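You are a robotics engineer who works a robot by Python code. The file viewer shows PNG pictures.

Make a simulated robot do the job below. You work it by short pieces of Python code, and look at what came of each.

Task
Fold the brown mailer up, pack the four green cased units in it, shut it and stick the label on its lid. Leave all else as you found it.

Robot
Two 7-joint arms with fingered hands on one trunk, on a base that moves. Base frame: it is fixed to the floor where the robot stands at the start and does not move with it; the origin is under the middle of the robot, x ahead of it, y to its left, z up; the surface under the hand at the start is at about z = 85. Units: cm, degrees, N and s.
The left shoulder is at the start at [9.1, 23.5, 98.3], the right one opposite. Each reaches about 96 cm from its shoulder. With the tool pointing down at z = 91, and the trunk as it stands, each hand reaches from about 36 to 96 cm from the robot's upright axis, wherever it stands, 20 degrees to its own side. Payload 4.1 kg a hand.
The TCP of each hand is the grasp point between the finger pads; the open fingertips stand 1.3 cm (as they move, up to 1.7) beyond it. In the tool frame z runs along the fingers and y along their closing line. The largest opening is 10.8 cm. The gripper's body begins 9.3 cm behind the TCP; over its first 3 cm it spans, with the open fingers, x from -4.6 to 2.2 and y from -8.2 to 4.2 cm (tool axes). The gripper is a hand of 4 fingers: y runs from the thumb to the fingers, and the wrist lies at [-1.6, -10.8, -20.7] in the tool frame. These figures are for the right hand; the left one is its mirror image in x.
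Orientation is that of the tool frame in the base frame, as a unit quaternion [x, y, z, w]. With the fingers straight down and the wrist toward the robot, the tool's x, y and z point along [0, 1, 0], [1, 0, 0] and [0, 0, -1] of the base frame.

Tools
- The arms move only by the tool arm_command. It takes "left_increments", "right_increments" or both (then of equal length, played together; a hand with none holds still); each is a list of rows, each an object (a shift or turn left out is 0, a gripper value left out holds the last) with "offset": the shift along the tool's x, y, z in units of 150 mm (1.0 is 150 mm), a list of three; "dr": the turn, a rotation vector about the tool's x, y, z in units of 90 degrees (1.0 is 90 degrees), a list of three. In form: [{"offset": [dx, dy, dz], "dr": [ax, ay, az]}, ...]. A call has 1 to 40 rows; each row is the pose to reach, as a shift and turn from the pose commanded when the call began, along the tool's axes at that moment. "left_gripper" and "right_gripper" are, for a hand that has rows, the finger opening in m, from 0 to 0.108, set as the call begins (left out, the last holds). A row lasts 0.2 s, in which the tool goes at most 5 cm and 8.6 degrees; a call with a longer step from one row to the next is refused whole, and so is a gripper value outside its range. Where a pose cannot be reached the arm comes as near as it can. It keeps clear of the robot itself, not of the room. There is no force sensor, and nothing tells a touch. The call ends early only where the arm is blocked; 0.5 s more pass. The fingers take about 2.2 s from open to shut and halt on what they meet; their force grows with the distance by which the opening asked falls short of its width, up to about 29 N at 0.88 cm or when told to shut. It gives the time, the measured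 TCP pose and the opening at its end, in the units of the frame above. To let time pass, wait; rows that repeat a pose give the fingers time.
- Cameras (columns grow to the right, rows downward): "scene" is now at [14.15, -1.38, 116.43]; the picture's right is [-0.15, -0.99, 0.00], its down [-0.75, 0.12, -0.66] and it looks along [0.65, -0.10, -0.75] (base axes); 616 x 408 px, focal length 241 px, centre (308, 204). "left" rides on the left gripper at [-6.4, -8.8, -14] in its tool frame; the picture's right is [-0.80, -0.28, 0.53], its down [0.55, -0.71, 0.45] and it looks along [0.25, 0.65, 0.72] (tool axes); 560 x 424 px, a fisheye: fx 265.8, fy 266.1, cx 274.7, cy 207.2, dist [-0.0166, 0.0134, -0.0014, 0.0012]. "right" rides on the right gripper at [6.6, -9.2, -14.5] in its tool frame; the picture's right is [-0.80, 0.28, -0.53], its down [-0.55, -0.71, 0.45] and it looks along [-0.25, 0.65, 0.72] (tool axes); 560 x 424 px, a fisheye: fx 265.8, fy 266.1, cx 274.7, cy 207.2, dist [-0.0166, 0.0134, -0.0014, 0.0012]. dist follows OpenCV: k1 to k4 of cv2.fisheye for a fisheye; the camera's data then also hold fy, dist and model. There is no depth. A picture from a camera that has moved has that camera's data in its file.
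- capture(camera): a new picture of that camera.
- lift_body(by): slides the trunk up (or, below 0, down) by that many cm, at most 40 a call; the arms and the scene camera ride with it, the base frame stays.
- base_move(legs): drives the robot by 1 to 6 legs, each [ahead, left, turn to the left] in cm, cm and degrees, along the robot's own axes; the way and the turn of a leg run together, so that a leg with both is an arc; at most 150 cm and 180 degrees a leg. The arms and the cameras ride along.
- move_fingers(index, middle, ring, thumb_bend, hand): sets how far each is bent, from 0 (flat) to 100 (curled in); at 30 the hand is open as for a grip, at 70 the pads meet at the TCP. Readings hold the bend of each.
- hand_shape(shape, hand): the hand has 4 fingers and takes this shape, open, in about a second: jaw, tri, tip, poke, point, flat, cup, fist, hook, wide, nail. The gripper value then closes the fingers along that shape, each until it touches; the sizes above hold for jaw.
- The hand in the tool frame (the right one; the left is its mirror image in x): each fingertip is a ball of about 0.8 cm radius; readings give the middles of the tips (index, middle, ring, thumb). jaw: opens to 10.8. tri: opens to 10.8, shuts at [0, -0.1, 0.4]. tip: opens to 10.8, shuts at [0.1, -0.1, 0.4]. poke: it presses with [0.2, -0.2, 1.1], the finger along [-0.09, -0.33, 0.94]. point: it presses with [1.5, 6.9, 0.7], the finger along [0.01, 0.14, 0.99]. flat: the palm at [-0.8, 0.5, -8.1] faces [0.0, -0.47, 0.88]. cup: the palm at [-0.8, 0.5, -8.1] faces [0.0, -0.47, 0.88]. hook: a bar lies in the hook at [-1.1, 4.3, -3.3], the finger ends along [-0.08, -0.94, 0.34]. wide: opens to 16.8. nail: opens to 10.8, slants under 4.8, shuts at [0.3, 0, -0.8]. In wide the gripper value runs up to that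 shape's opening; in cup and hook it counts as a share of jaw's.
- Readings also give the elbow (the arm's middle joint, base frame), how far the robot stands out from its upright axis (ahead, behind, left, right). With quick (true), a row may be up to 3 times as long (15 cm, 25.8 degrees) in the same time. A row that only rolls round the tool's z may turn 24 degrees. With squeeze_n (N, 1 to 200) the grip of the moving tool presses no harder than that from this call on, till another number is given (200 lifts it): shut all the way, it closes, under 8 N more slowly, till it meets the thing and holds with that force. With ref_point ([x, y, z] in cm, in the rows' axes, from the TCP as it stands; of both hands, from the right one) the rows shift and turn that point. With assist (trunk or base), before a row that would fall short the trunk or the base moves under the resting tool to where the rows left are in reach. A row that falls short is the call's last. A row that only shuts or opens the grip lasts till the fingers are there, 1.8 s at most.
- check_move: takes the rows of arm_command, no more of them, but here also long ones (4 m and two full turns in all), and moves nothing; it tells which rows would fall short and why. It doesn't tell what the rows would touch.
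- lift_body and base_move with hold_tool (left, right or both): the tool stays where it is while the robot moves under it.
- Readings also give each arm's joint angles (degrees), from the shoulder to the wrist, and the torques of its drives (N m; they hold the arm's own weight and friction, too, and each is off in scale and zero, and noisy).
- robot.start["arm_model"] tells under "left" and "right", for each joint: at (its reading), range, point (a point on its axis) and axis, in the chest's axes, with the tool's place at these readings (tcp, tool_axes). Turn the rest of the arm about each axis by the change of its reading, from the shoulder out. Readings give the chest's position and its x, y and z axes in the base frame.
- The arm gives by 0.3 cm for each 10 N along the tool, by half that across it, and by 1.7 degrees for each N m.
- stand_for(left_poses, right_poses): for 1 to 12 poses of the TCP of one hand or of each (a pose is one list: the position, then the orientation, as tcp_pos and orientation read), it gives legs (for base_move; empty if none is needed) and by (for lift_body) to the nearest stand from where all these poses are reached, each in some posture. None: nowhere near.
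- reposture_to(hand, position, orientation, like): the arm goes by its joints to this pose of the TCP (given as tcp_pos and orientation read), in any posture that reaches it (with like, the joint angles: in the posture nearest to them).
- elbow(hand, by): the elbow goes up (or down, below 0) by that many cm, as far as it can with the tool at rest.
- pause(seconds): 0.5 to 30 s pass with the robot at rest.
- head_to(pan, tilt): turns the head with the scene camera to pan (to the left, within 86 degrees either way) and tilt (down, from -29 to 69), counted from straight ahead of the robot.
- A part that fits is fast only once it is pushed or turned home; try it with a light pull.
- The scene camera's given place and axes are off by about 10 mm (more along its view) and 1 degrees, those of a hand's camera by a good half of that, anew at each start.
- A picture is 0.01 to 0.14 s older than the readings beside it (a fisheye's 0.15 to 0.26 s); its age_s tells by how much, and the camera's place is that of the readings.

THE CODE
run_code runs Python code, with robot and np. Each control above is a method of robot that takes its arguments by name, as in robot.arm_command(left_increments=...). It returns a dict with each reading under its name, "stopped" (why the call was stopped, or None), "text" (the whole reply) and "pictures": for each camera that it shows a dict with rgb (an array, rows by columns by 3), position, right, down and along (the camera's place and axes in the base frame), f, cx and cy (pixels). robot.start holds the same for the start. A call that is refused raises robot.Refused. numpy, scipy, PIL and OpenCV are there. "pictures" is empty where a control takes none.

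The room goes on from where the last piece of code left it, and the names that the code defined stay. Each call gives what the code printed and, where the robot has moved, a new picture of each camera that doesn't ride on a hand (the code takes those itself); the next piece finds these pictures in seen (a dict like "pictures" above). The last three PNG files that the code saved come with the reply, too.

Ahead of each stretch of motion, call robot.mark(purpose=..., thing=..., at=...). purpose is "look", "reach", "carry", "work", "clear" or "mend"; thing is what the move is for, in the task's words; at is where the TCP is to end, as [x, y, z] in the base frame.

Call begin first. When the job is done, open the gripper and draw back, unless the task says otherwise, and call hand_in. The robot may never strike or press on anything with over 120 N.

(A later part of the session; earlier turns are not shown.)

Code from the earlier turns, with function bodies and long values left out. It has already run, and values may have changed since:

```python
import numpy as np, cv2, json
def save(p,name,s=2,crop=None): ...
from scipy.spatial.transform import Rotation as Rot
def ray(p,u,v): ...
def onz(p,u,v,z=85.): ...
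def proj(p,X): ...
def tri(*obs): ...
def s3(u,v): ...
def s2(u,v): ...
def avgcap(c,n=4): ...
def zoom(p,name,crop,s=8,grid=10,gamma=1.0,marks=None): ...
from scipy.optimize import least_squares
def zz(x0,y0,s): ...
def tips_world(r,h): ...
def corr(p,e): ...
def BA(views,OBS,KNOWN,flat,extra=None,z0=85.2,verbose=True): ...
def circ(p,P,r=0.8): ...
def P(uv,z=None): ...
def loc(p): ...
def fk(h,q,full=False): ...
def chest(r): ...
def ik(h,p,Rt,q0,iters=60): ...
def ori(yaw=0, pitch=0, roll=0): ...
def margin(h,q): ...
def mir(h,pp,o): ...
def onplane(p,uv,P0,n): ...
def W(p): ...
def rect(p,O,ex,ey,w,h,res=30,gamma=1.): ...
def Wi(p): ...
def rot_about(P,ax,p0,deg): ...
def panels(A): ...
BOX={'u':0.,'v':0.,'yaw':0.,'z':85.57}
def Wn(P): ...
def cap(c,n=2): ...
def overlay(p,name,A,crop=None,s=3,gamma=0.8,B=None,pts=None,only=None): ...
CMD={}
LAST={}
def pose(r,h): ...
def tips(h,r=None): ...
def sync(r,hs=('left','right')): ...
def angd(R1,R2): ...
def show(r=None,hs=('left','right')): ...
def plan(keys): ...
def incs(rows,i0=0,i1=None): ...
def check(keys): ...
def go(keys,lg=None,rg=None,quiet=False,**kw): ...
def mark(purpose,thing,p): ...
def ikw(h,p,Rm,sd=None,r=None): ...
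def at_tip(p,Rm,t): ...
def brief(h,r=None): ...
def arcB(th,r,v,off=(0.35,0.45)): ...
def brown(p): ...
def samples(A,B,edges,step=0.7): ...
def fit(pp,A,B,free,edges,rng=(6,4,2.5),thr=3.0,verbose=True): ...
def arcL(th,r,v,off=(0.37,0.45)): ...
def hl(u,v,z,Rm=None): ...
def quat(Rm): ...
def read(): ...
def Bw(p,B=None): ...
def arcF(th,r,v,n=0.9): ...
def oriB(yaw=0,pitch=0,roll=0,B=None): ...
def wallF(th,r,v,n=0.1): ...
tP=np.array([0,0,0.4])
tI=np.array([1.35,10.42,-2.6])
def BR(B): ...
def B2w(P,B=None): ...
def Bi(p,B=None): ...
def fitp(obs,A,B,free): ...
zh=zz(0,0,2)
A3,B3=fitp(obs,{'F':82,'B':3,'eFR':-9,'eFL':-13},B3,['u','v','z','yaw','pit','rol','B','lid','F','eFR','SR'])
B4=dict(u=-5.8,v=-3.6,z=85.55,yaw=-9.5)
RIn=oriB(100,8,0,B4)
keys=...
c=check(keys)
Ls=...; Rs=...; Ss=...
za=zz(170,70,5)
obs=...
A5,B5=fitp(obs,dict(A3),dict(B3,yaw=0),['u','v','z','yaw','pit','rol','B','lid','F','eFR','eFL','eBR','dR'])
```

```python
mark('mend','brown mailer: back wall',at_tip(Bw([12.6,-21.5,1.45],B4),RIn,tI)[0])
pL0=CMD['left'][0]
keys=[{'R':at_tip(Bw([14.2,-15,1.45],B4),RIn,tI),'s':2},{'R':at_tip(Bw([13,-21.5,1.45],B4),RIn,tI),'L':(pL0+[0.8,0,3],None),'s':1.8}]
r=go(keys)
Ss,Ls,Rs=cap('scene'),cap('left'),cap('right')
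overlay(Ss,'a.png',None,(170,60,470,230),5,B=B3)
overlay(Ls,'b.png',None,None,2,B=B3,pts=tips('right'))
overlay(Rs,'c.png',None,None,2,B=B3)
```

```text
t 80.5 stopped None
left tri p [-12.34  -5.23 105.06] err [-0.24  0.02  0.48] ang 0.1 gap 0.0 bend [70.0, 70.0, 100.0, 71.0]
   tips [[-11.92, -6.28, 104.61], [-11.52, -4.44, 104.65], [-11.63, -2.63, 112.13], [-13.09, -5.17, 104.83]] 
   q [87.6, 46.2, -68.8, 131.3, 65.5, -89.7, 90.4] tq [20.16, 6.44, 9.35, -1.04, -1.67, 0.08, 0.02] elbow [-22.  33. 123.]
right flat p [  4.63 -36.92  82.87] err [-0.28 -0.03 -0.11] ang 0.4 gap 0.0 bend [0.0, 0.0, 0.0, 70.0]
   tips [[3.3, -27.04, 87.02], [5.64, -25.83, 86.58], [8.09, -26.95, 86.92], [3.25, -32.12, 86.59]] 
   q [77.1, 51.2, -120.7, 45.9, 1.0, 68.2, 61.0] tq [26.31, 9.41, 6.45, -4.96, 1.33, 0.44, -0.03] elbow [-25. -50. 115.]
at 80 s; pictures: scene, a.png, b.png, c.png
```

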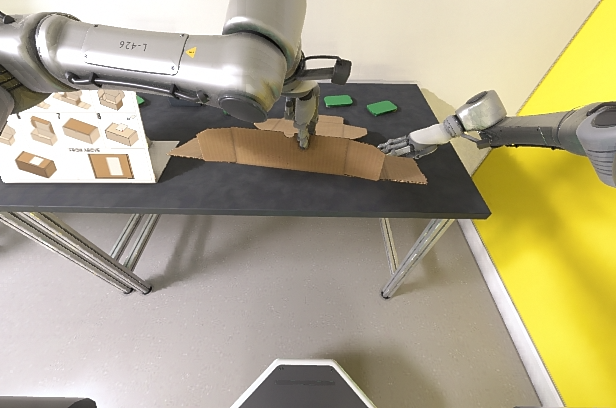

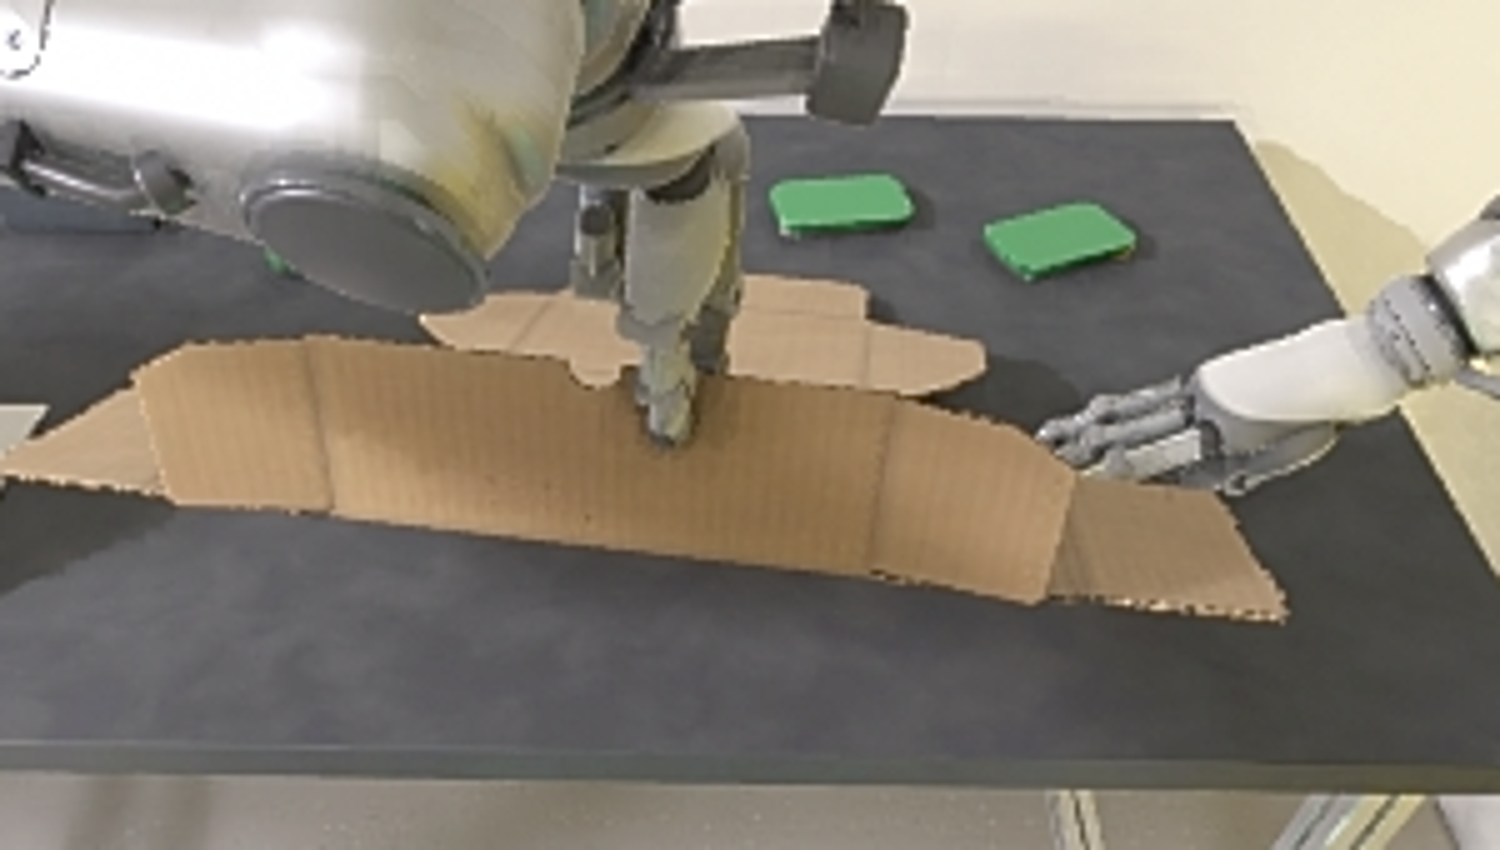

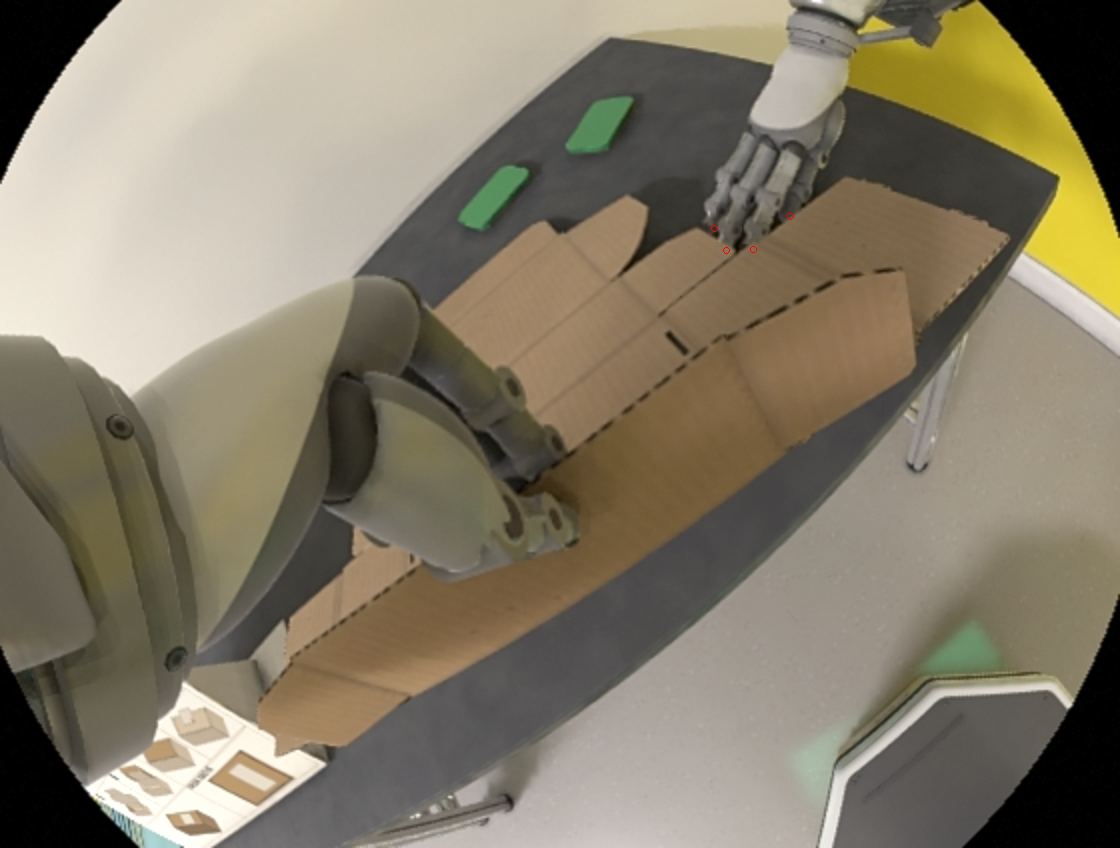

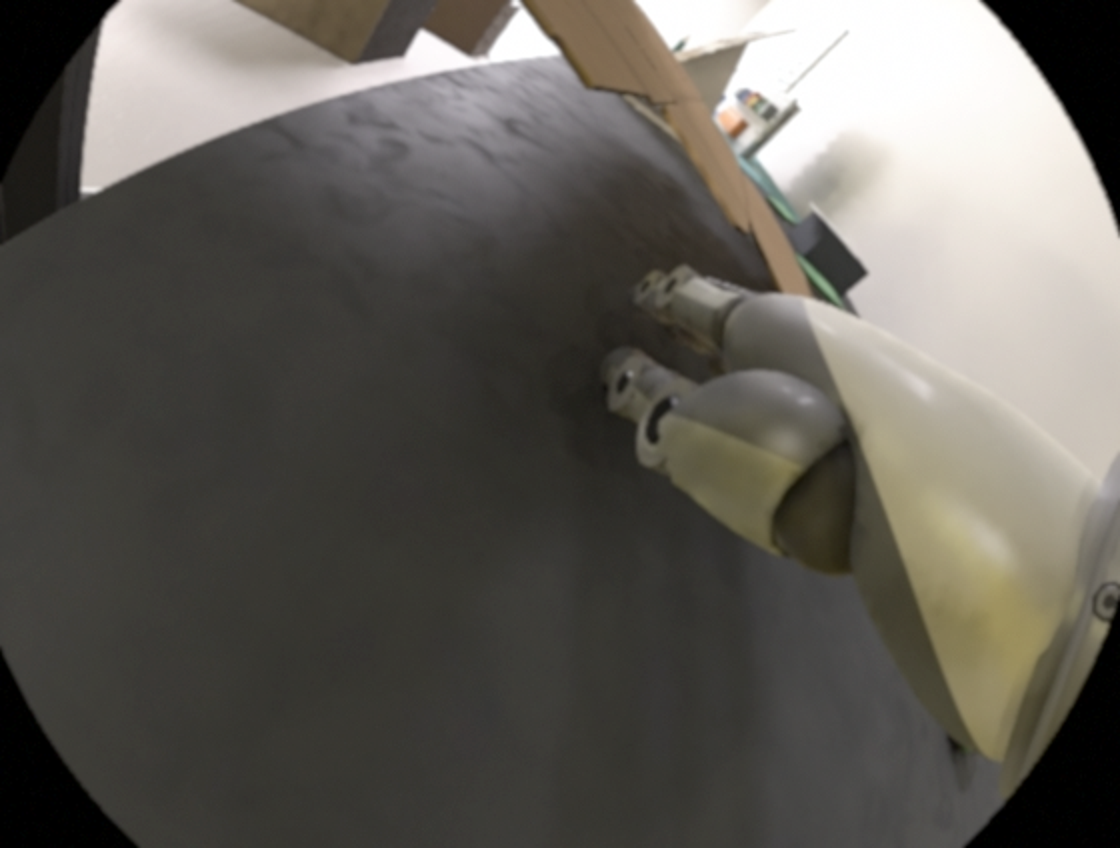

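```python
za=zz(170,60,5)
obs=[(Ss,'IR',1,za(1287,621)),(Ss,'IR',2,za(1215,491)),(Ss,'dR',4,za(985,343)),(Ss,'eFR',3,za(1075,474)),(Ss,'eFL',3,za(135,378)),(Ss,'F',3,za(331,514)),(Ss,'F',0,za(871,572)),(Ss,'dL',3,za(418,317)),
(Ls,'IR',2,zh(847,177)),(Ls,'IR',1,zh(1008,237)),(Ls,'dR',4,zh(630,196)),(Ls,'dR',3,zh(648,207)),(Ls,'eBR',3,zh(698,228)),(Ls,'dR',0,zh(617,277)),(Ls,'F',1,zh(724,336)),
(Rs,'IR',2,zh(588,88))]
A5,B5=fitp(obs,dict(A3),dict(B3,yaw=-7,z=96),['u','v','z','yaw','pit','rol','B','lid','F','eFR','eFL','eBR','dR'])
for nm,k in [('ear','eBR'),('B','B'),('dust','dR'),('inner','IR'),('base','base')]: print(nm,B2w(panels(A5)[k],B5).round(1).tolist())
overlay(Rs,'c.png',A5,None,2,B=B5)
```

```text
{'u': -5.91, 'v': -3.14, 'z': 95.98, 'yaw': -8.25, 'pit': 19.55, 'rol': 0.3, 'B': 6.09, 'lid': -3.51, 'F': 83.23, 'eFR': -10.29, 'eFL': -16.36, 'eBR': 1.62, 'dR': 3.43} res [ 0.  -0.5 -0.4  1.4 -0.1  0.5 -0.1 -0.  -0.3 -0.2  1.4  0.  -0.8  1.2  0.8 -0.2  1.4  1.6  1.4 -0.2  0.2 -0.3  0.4 -0.7 -0.   0.  -2.5  1.8  0.1 -0.1  1.1
  0.2]
ear [[-0.1, -15.8, 93.3], [-1.1, -22.6, 93.4], [-0.8, -23.0, 93.3], [4.8, -23.8, 92.0], [6.4, -21.5, 91.6], [7.2, -16.9, 91.5]]
B [[-0.4, -15.8, 93.3], [7.6, -16.9, 91.4], [11.0, 6.3, 91.5], [3.0, 7.4, 93.4]]
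dust [[7.8, -16.3, 91.4], [8.1, -18.3, 91.3], [9.9, -21.5, 90.8], [13.0, -24.4, 89.9], [17.6, -25.1, 88.4], [21.2, -18.2, 87.2]]
inner [[-15.8, -22.9, 98.4], [-16.7, -31.1, 98.3], [-3.5, -33.0, 93.6], [-2.0, -24.9, 93.5]]
base [[-14.9, -14.0, 98.5], [-0.4, -16.1, 93.3], [3.1, 7.7, 93.4], [-11.4, 9.8, 98.6]]
at 80 s; pictures: c.png
```

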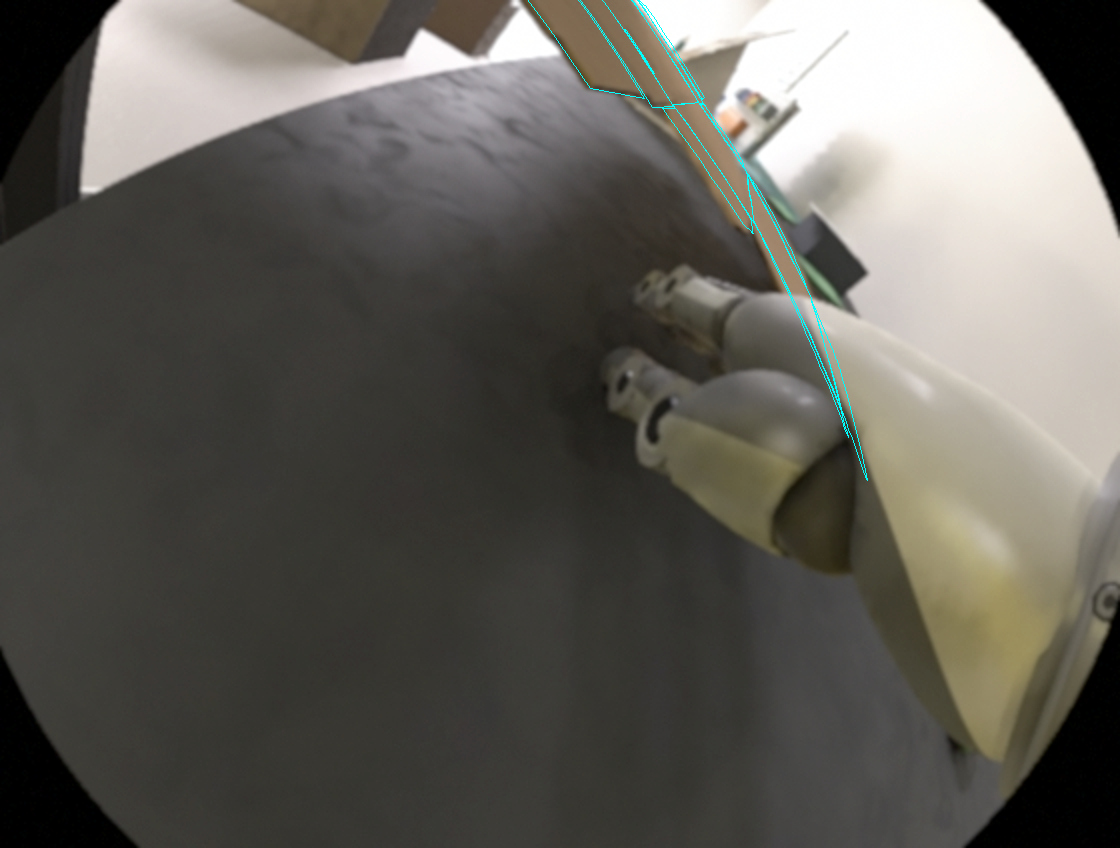

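```python
B4=dict(u=-5.8,v=-3.3,z=85.55,yaw=-8.3)
RIn=oriB(98,20,0,B4)
mark('reach','brown mailer: back wall',at_tip(Bw([10.8,-10,2.5],B4),RIn,tI)[0])
pL0=CMD['left'][0]
keys=[{'R':at_tip(Bw([12.3,-21,2.5],B4),RIn,tI),'L':(pL0+[0.7,0,2],None),'a':5},{'R':at_tip(Bw([10.8,-10,2.5],B4),RIn,tI),'s':1.8}]
c=check(keys)
if 'every row' in c['text']:
    r=go(keys,quiet=True);brief('right');print(Bi(tips('right'),B4),r['right_joint angles'])
    Ss,Ls,Rs=cap('scene'),cap('left'),cap('right')
    overlay(Ss,'a.png',None,(170,60,470,230),5,B=B3)
    overlay(Ls,'b.png',None,None,2,B=B3,pts=tips('right'))
    overlay(Rs,'c.png',None,None,2,B=B3)
```

```text
10 rows: every row is in reach
left fingertips at the last pose, as now bent (base frame): [[27.8, -8.5, 106.5], [28.3, -6.8, 106.6], [28.5, -4.9, 114.1], [26.8, -7.2, 106.8]]
right fingertips at the last pose, as now bent (base frame): [[41.0, -19.0, 88.2], [43.5, -18.2, 88.0], [45.7, -19.6, 88.1], [40.1, -23.8, 86.7]]
right err [-0.07 -0.07 -0.16] ang 0.29 idx [  3.46 -14.93  88.03] th [  3.36 -19.8   86.53] ft [1.29, 10.37, -2.73] [1.36, 5.28, -3.01] tq [25.68, 9.38, 7.81, -4.21, 1.29, 0.58, -0.09]
[[ 10.85 -10.17   2.48]
 [ 12.99  -8.59   2.29]
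 [ 15.58  -9.41   2.37]
 [ 11.45 -15.01   0.98]] [74.9, 46.0, -113.7, 53.9, 7.8, 59.9, 60.8]
at 83 s; pictures: scene, a.png, b.png, c.png
```

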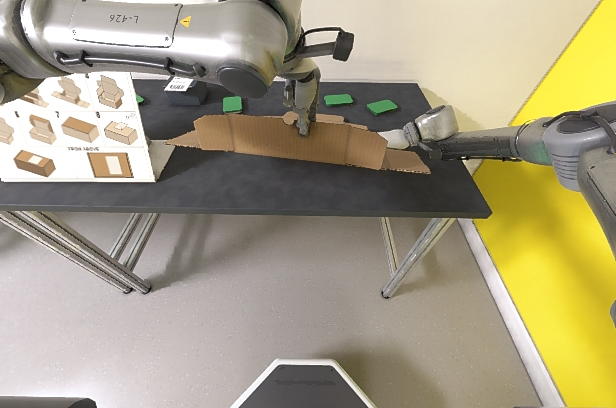

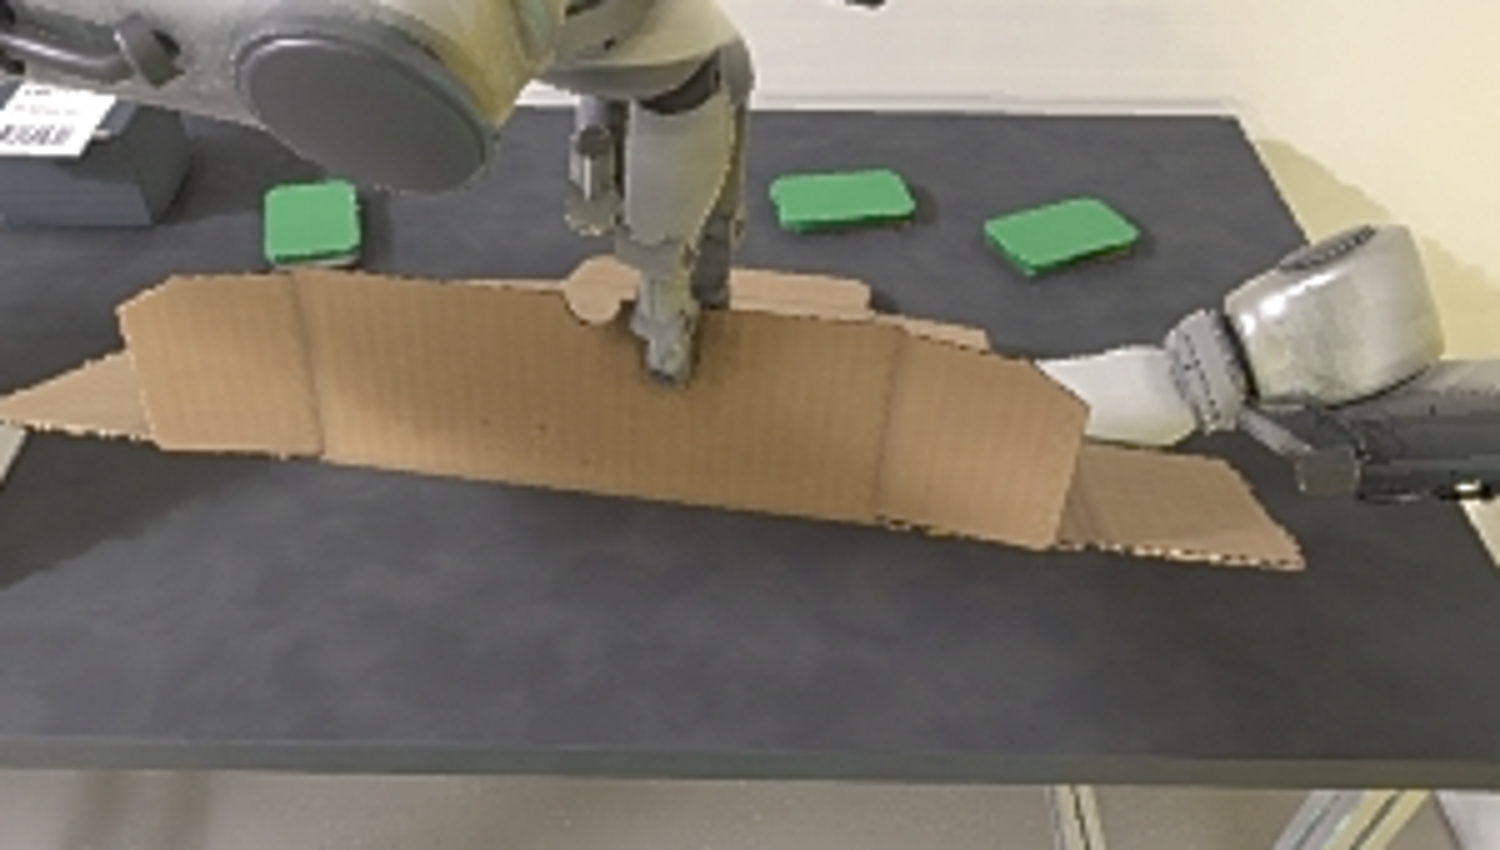

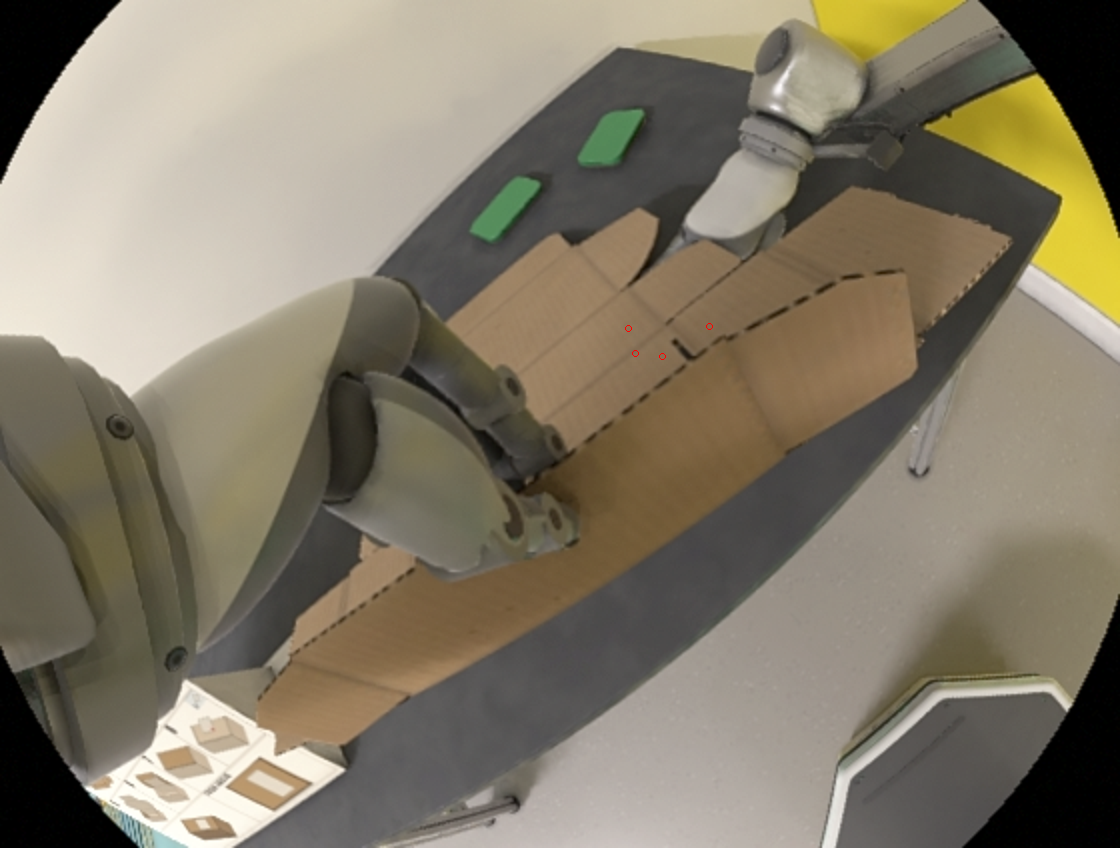

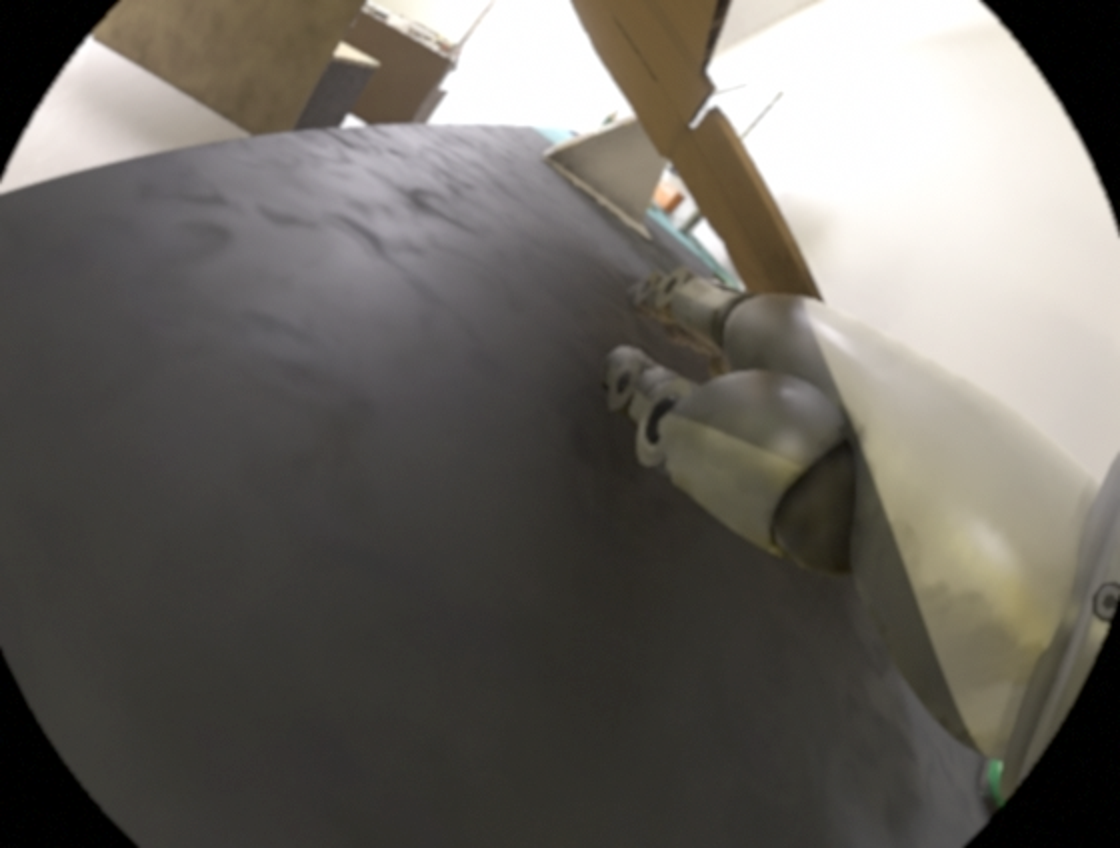

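```python
mark('carry','brown mailer',Bw([-9.2,-3,6],B4))
RPd=ori(-12,12)
keys=[{'L':at_tip(Bw([-7.0,-3,15],B4),ori(-13,0),tP),'R':at_tip(Bw([13.4,-9.8,2.5],B4),RIn,tI),'s':2},{'L':at_tip(Bw([-9.0,-3,7.5],B4),ori(-12,10),tP),'s':2},{'L':at_tip(Bw([-9.2,-3,5.6],B4),RPd,tP),'s':1}]
r=go(keys,quiet=True);brief('left');brief('right')
Ss,Ls,Rs=cap('scene',1),cap('left',1),cap('right',1)
overlay(Ss,'a.png',{'F':82,'B':30},(170,40,470,260),5,B=B4)
overlay(Ls,'b.png',{'F':82,'B':30},None,2,B=B4,pts=tips('right'))
overlay(Rs,'c.png',{'F':82,'B':30},None,2,B=B4)
```

```text
left err [-0.28  0.    0.5 ] ang 0.26 idx [-15.16  -5.99  91.8 ] th [-16.35  -4.9   91.6 ] ft [-0.93, 0.68, 0.39] [-0.11, -0.72, 0.29] tq [18.52, 6.55, 8.38, 2.77, -1.41, -0.14, -0.12]
right err [-0.12 -0.04 -0.  ] ang 0.22 idx [  5.86 -15.06  88.02] th [  5.89 -19.95  86.69] ft [1.41, 10.33, -2.57] [1.36, 5.28, -3.01] tq [27.56, 8.92, 6.94, -5.3, 1.53, 0.69, -0.06]
at 86 s; pictures: scene, a.png, b.png, c.png
```

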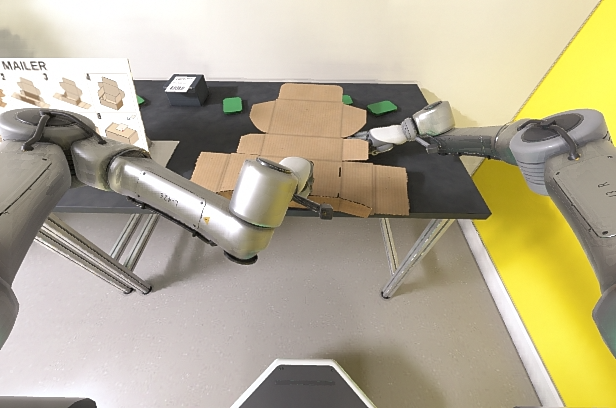

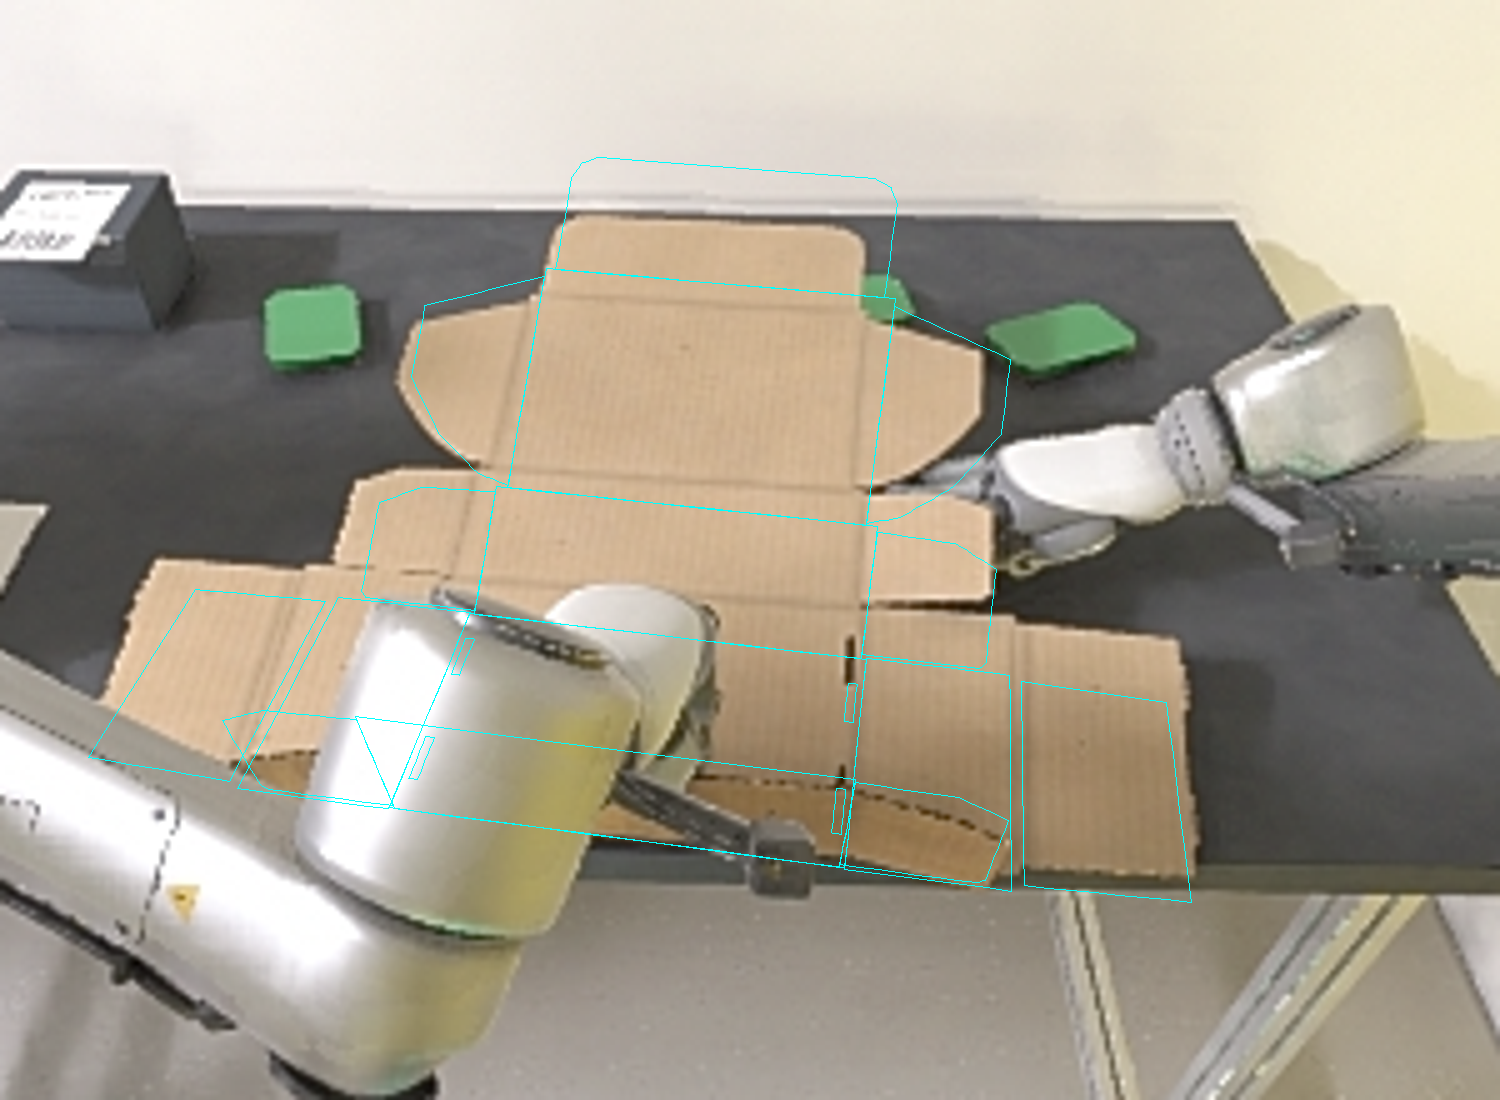

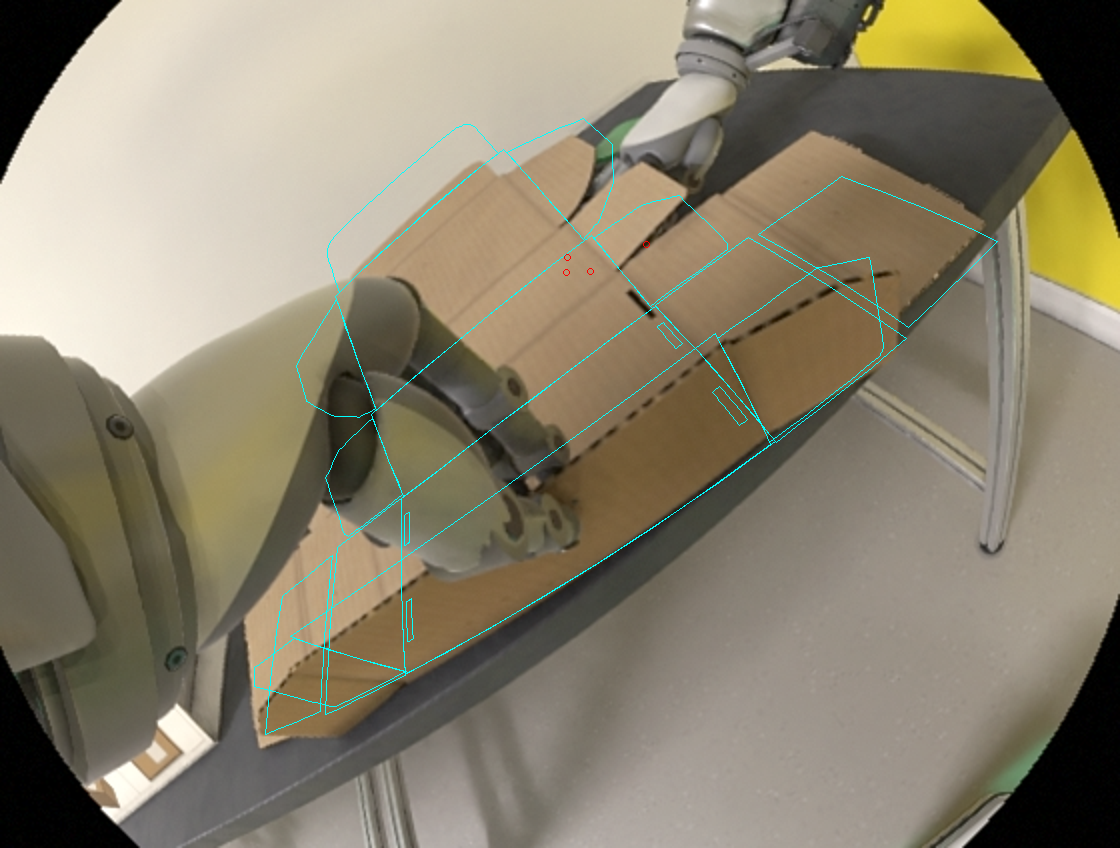

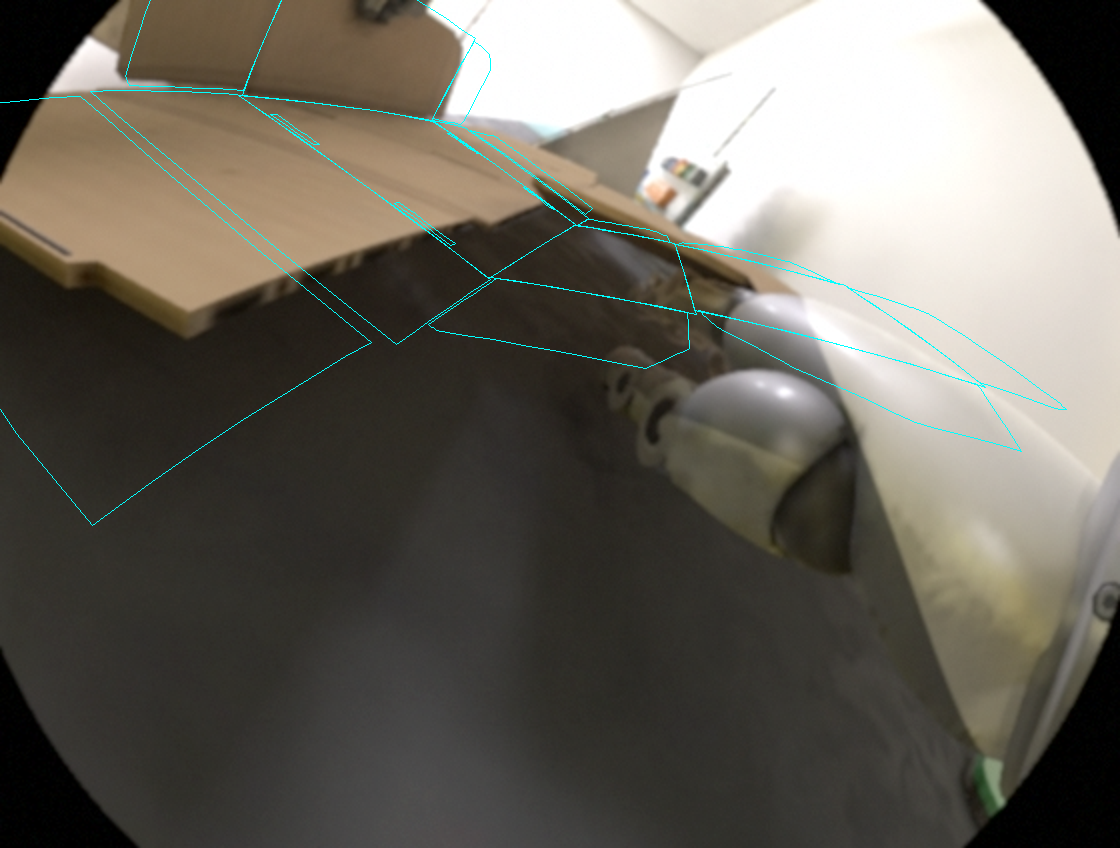

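```python
za=zz(170,40,5)
obs=[(Ss,'IR',1,za(1200,877)),(Ss,'IR',2,za(1180,638)),(Ss,'IL',2,za(157,559)),(Ss,'dR',4,za(984,351)),(Ss,'dL',4,za(411,324)),(Ss,'dR',0,za(860,487)),(Ss,'eBL',3,za(356,481)),(Ss,'eBR',0,za(864,605)),
(Ls,'IR',2,zh(811,132)),(Ls,'IR',1,zh(985,224)),(Ls,'eBR',0,zh(619,266)),(Ls,'F',0,zh(778,440)),(Rs,'IR',2,zh(190,318))]
A5,B5=fitp(obs,{'F':82},dict(B4,z=87.5,pit=-13,rol=0),['u','v','z','yaw','pit','rol','B','lid','dR'])
print(Bi(tips('right'),B5))
tL=np.array([[-0.85,3.95,0.4],[0.96,3.9,0.45],[2.7,-0.6,-6.2],[0.4,-4.0,0.3]])
B4=dict(B4,u=B5['u']+0.2,v=B5['v'],yaw=B5['yaw'])
RLh=oriB(-90,3.5,20,B4);print(tL@RLh.T)
ph=Bw([-3,-6,0],B4)
mark('reach','brown mailer: floor panel',[ph[0],ph[1],86])
r=go([{'L':CMD['left']}],lg=3.5,quiet=True)
p0=CMD['left'][0]
keys=[{'L':(p0+[-0.8,0,4.5],ori(-18,10)),'s':2.5},{'L':(np.array([-11.5,-6.5,97]),ori(-60,6,10))},{'L':hl(ph[0]-0.8,ph[1],94,oriB(-85,3.5,17,B4))},{'L':hl(ph[0],ph[1],89.3),'s':2.5}]
c=check(keys)
if 'every row' in c['text']:
    r=go(keys,lg=6.3,squeeze_n=200)
    Ss,Ls,Rs=cap('scene',1),cap('left',1),cap('right',1)
    overlay(Ss,'a.png',A5,(170,40,470,260),5,B=B5)
    overlay(Ls,'b.png',A5,None,2,B=B5,pts=tips('right'))
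    overlay(Rs,'c.png',A5,None,2,B=B5)
```

```text
{'u': -6.34, 'v': -3.35, 'z': 87.4, 'yaw': -4.94, 'pit': -15.82, 'rol': -0.55, 'B': -0.3, 'lid': -3.48, 'dR': 2.63} res [-0.1  0.4  0.5  0.3 -0.2  2.1 -0.1 -0.  -0.5  0.1 -0.4 -0.2 -0.3  0.3 -0.  -0.3  0.6 -1.4 -0.9  0.8 -1.2  0.5 -0.8 -2.9 -0.2  0. ]
[[ 12.84 -10.59  -3.09]
 [ 15.26  -9.22  -3.7 ]
 [ 17.56 -10.1   -4.36]
 [ 12.9  -15.45  -4.54]]
[[-1.   -3.91 -0.42]
 [ 0.72 -3.97  0.14]
 [ 0.5   0.97  6.7 ]
 [ 0.82  3.93 -0.39]]
14 rows: every row is in reach
left fingertips at the last pose, as now bent (base frame): [[27.4, -13.7, 89.6], [29.2, -14.1, 90.3], [29.4, -10.4, 96.6], [29.5, -9.1, 89.8]]
t 91.3 stopped None
left tri p [-9.74 -8.95 90.43] err [-0.09  0.11  0.72] ang 0.2 gap 6.26 bend [47.0, 47.0, 95.0, 47.0]
   tips [[-10.79, -12.81, 89.95], [-8.96, -12.94, 90.7], [-9.03, -7.82, 96.98], [-8.93, -5.02, 90.07]] 
   q [85.0, 48.7, -98.5, 121.2, 48.7, -26.0, 13.5] tq [20.11, 5.88, 9.26, -0.14, -0.79, 0.7, -0.07] elbow [-23.  35. 121.]
at 91 s; pictures: scene, a.png, b.png, c.png
```

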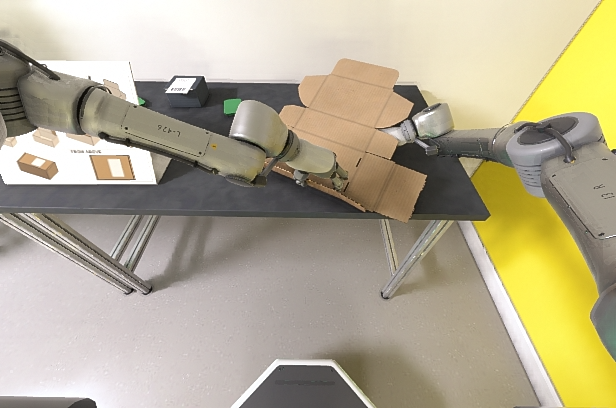

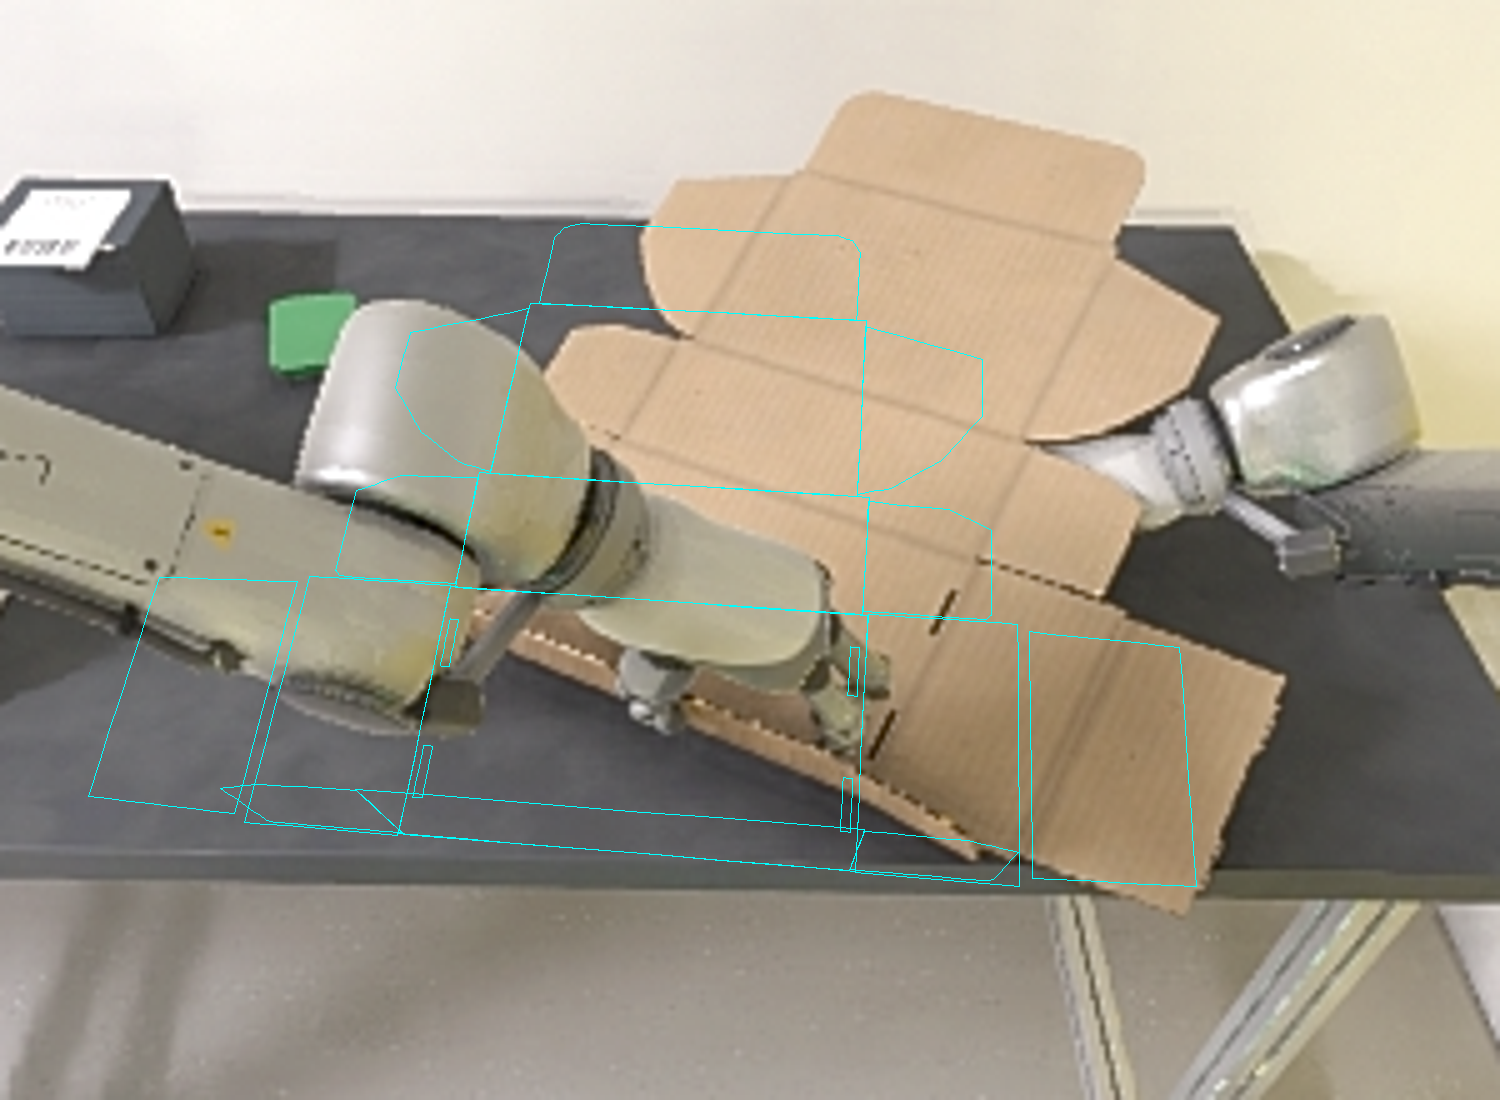

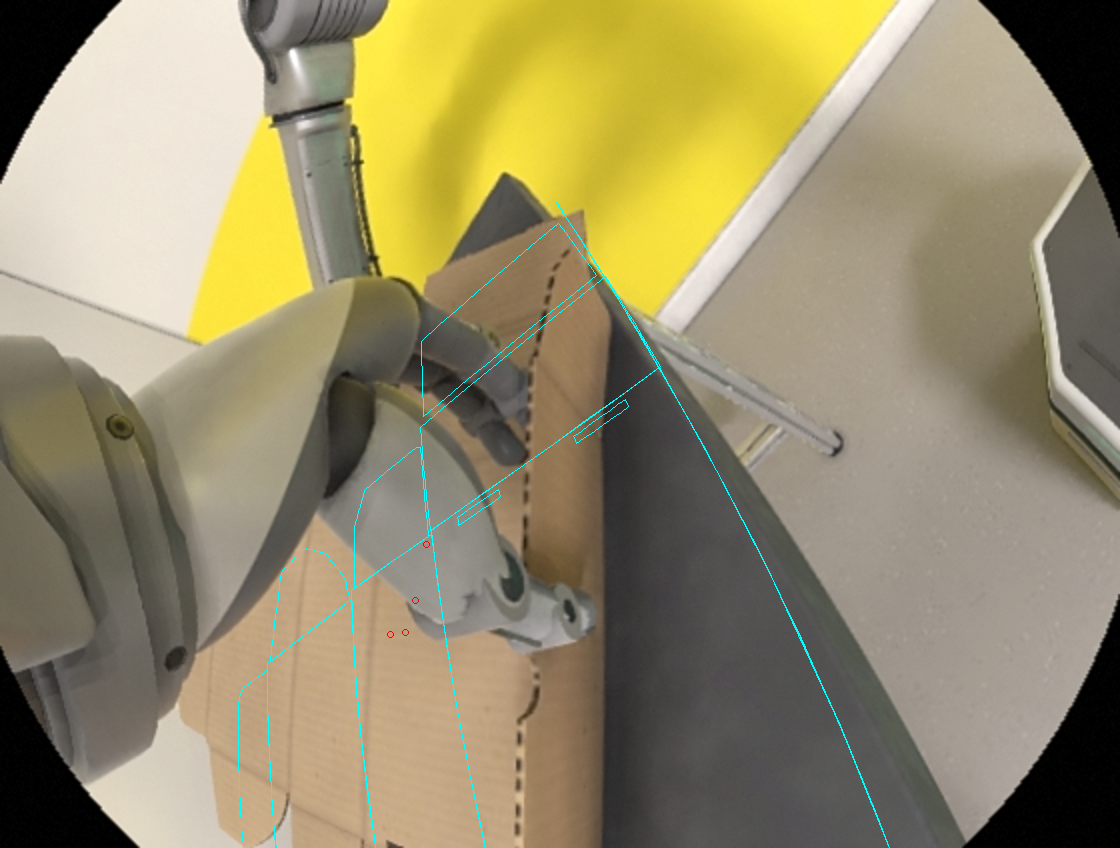

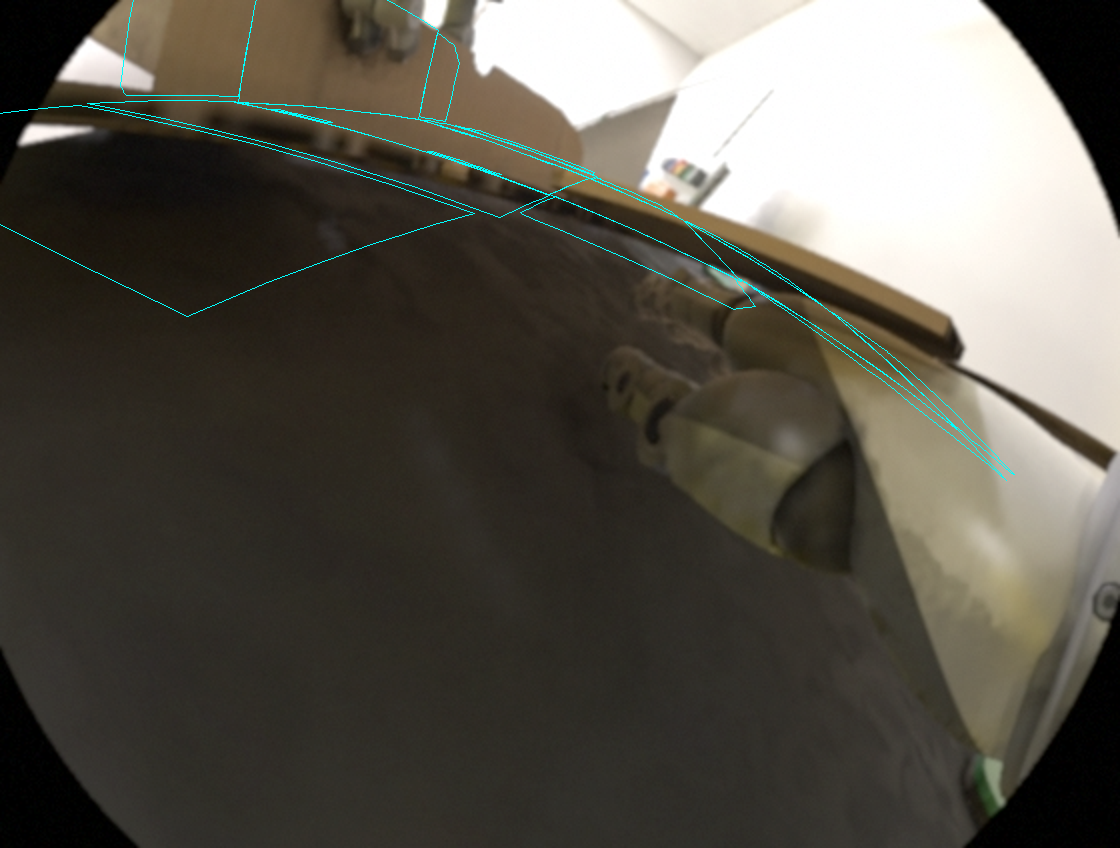

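```python
obs=[(Ss,'IR',1,za(1186,916)),(Ss,'IR',2,za(1286,679)),(Ss,'dR',4,za(1219,319)),(Ss,'dR',3,za(1189,391)),(Ss,'dL',4,za(675,181)),(Ss,'dL',3,za(640,231)),(Ss,'dR',0,za(1025,440)),(Ss,'dL',0,za(695,339)),(Ss,'eBL',3,za(573,329)),(Ss,'eBR',0,za(976,560)),(Ss,'eBR',3,za(1140,508)),(Ss,'slotR1',1,za(953,591)),(Ss,'slotR-1',1,za(870,759)),
(Ls,'IR',2,zh(426,276)),(Ls,'IR',1,zh(584,210)),(Ls,'dL',0,zh(288,793))]
A5,B5=fitp(obs,{'F':82},dict(B4,u=0,v=-8,yaw=-32,z=88.5,pit=-20,rol=0),['u','v','z','yaw','pit','rol','B','lid','dR','eBR'])
A5,B5=fit([Ls],A5,B5,['F'],{'F':[1]},rng=(14,8,4),thr=0.8)
print(Bi(tips('right'),B5),Bi(tips('left'),B5))
for nm,k in [('F','F'),('base','base'),('inner','IR'),('innerL','IL')]: print(nm,B2w(panels(A5)[k],B5).round(1).tolist())
overlay(Ss,'a.png',A5,(170,40,470,260),5,B=B5)
overlay(Ls,'b.png',A5,None,2,B=B5)
```

```text
{'u': 2.16, 'v': -8.37, 'z': 88.18, 'yaw': -28.28, 'pit': -22.75, 'rol': 0.33, 'B': -1.84, 'lid': 3.76, 'dR': 0.47, 'eBR': 3.41} res [-0.1  0.4 -0.5  0.4 -0.1  0.3 -0.4 -0.5 -0.4 -0.5  0.1  1.  -0.7  0.8 -0.4  0.9  0.3  1.2  0.2 -0.1  0.4  0.1 -0.6 -0.  -0.6  0.2 -0.  -0.3 -1.9  0.6 -1.6
 -3.1]
{'F': 80.98} n [21] med 0.39
[[ 6.04 -4.08 -2.61]
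 [ 7.37 -1.94 -3.22]
 [ 9.86 -1.75 -4.23]
 [ 7.51 -8.42 -4.72]] [[ -7.9  -10.01   5.29]
 [ -6.06  -9.26   5.32]
 [ -5.93  -4.74  12.06]
 [ -9.73  -2.26   6.15]]
F [[-9.7, -15.3, 85.1], [-13.5, -13.3, 92.0], [-2.4, 7.3, 92.2], [1.4, 5.3, 85.2]]
base [[-9.8, -15.6, 85.1], [2.8, -22.3, 91.1], [14.1, -1.2, 91.2], [1.5, 5.6, 85.2]]
inner [[-13.7, -23.7, 85.2], [-17.3, -31.0, 85.3], [-5.9, -37.2, 90.8], [-1.8, -30.1, 90.9]]
innerL [[6.1, 13.4, 85.4], [10.2, 20.5, 85.6], [21.7, 14.3, 91.1], [18.1, 6.9, 91.1]]
at 91 s; pictures: a.png, b.png
```

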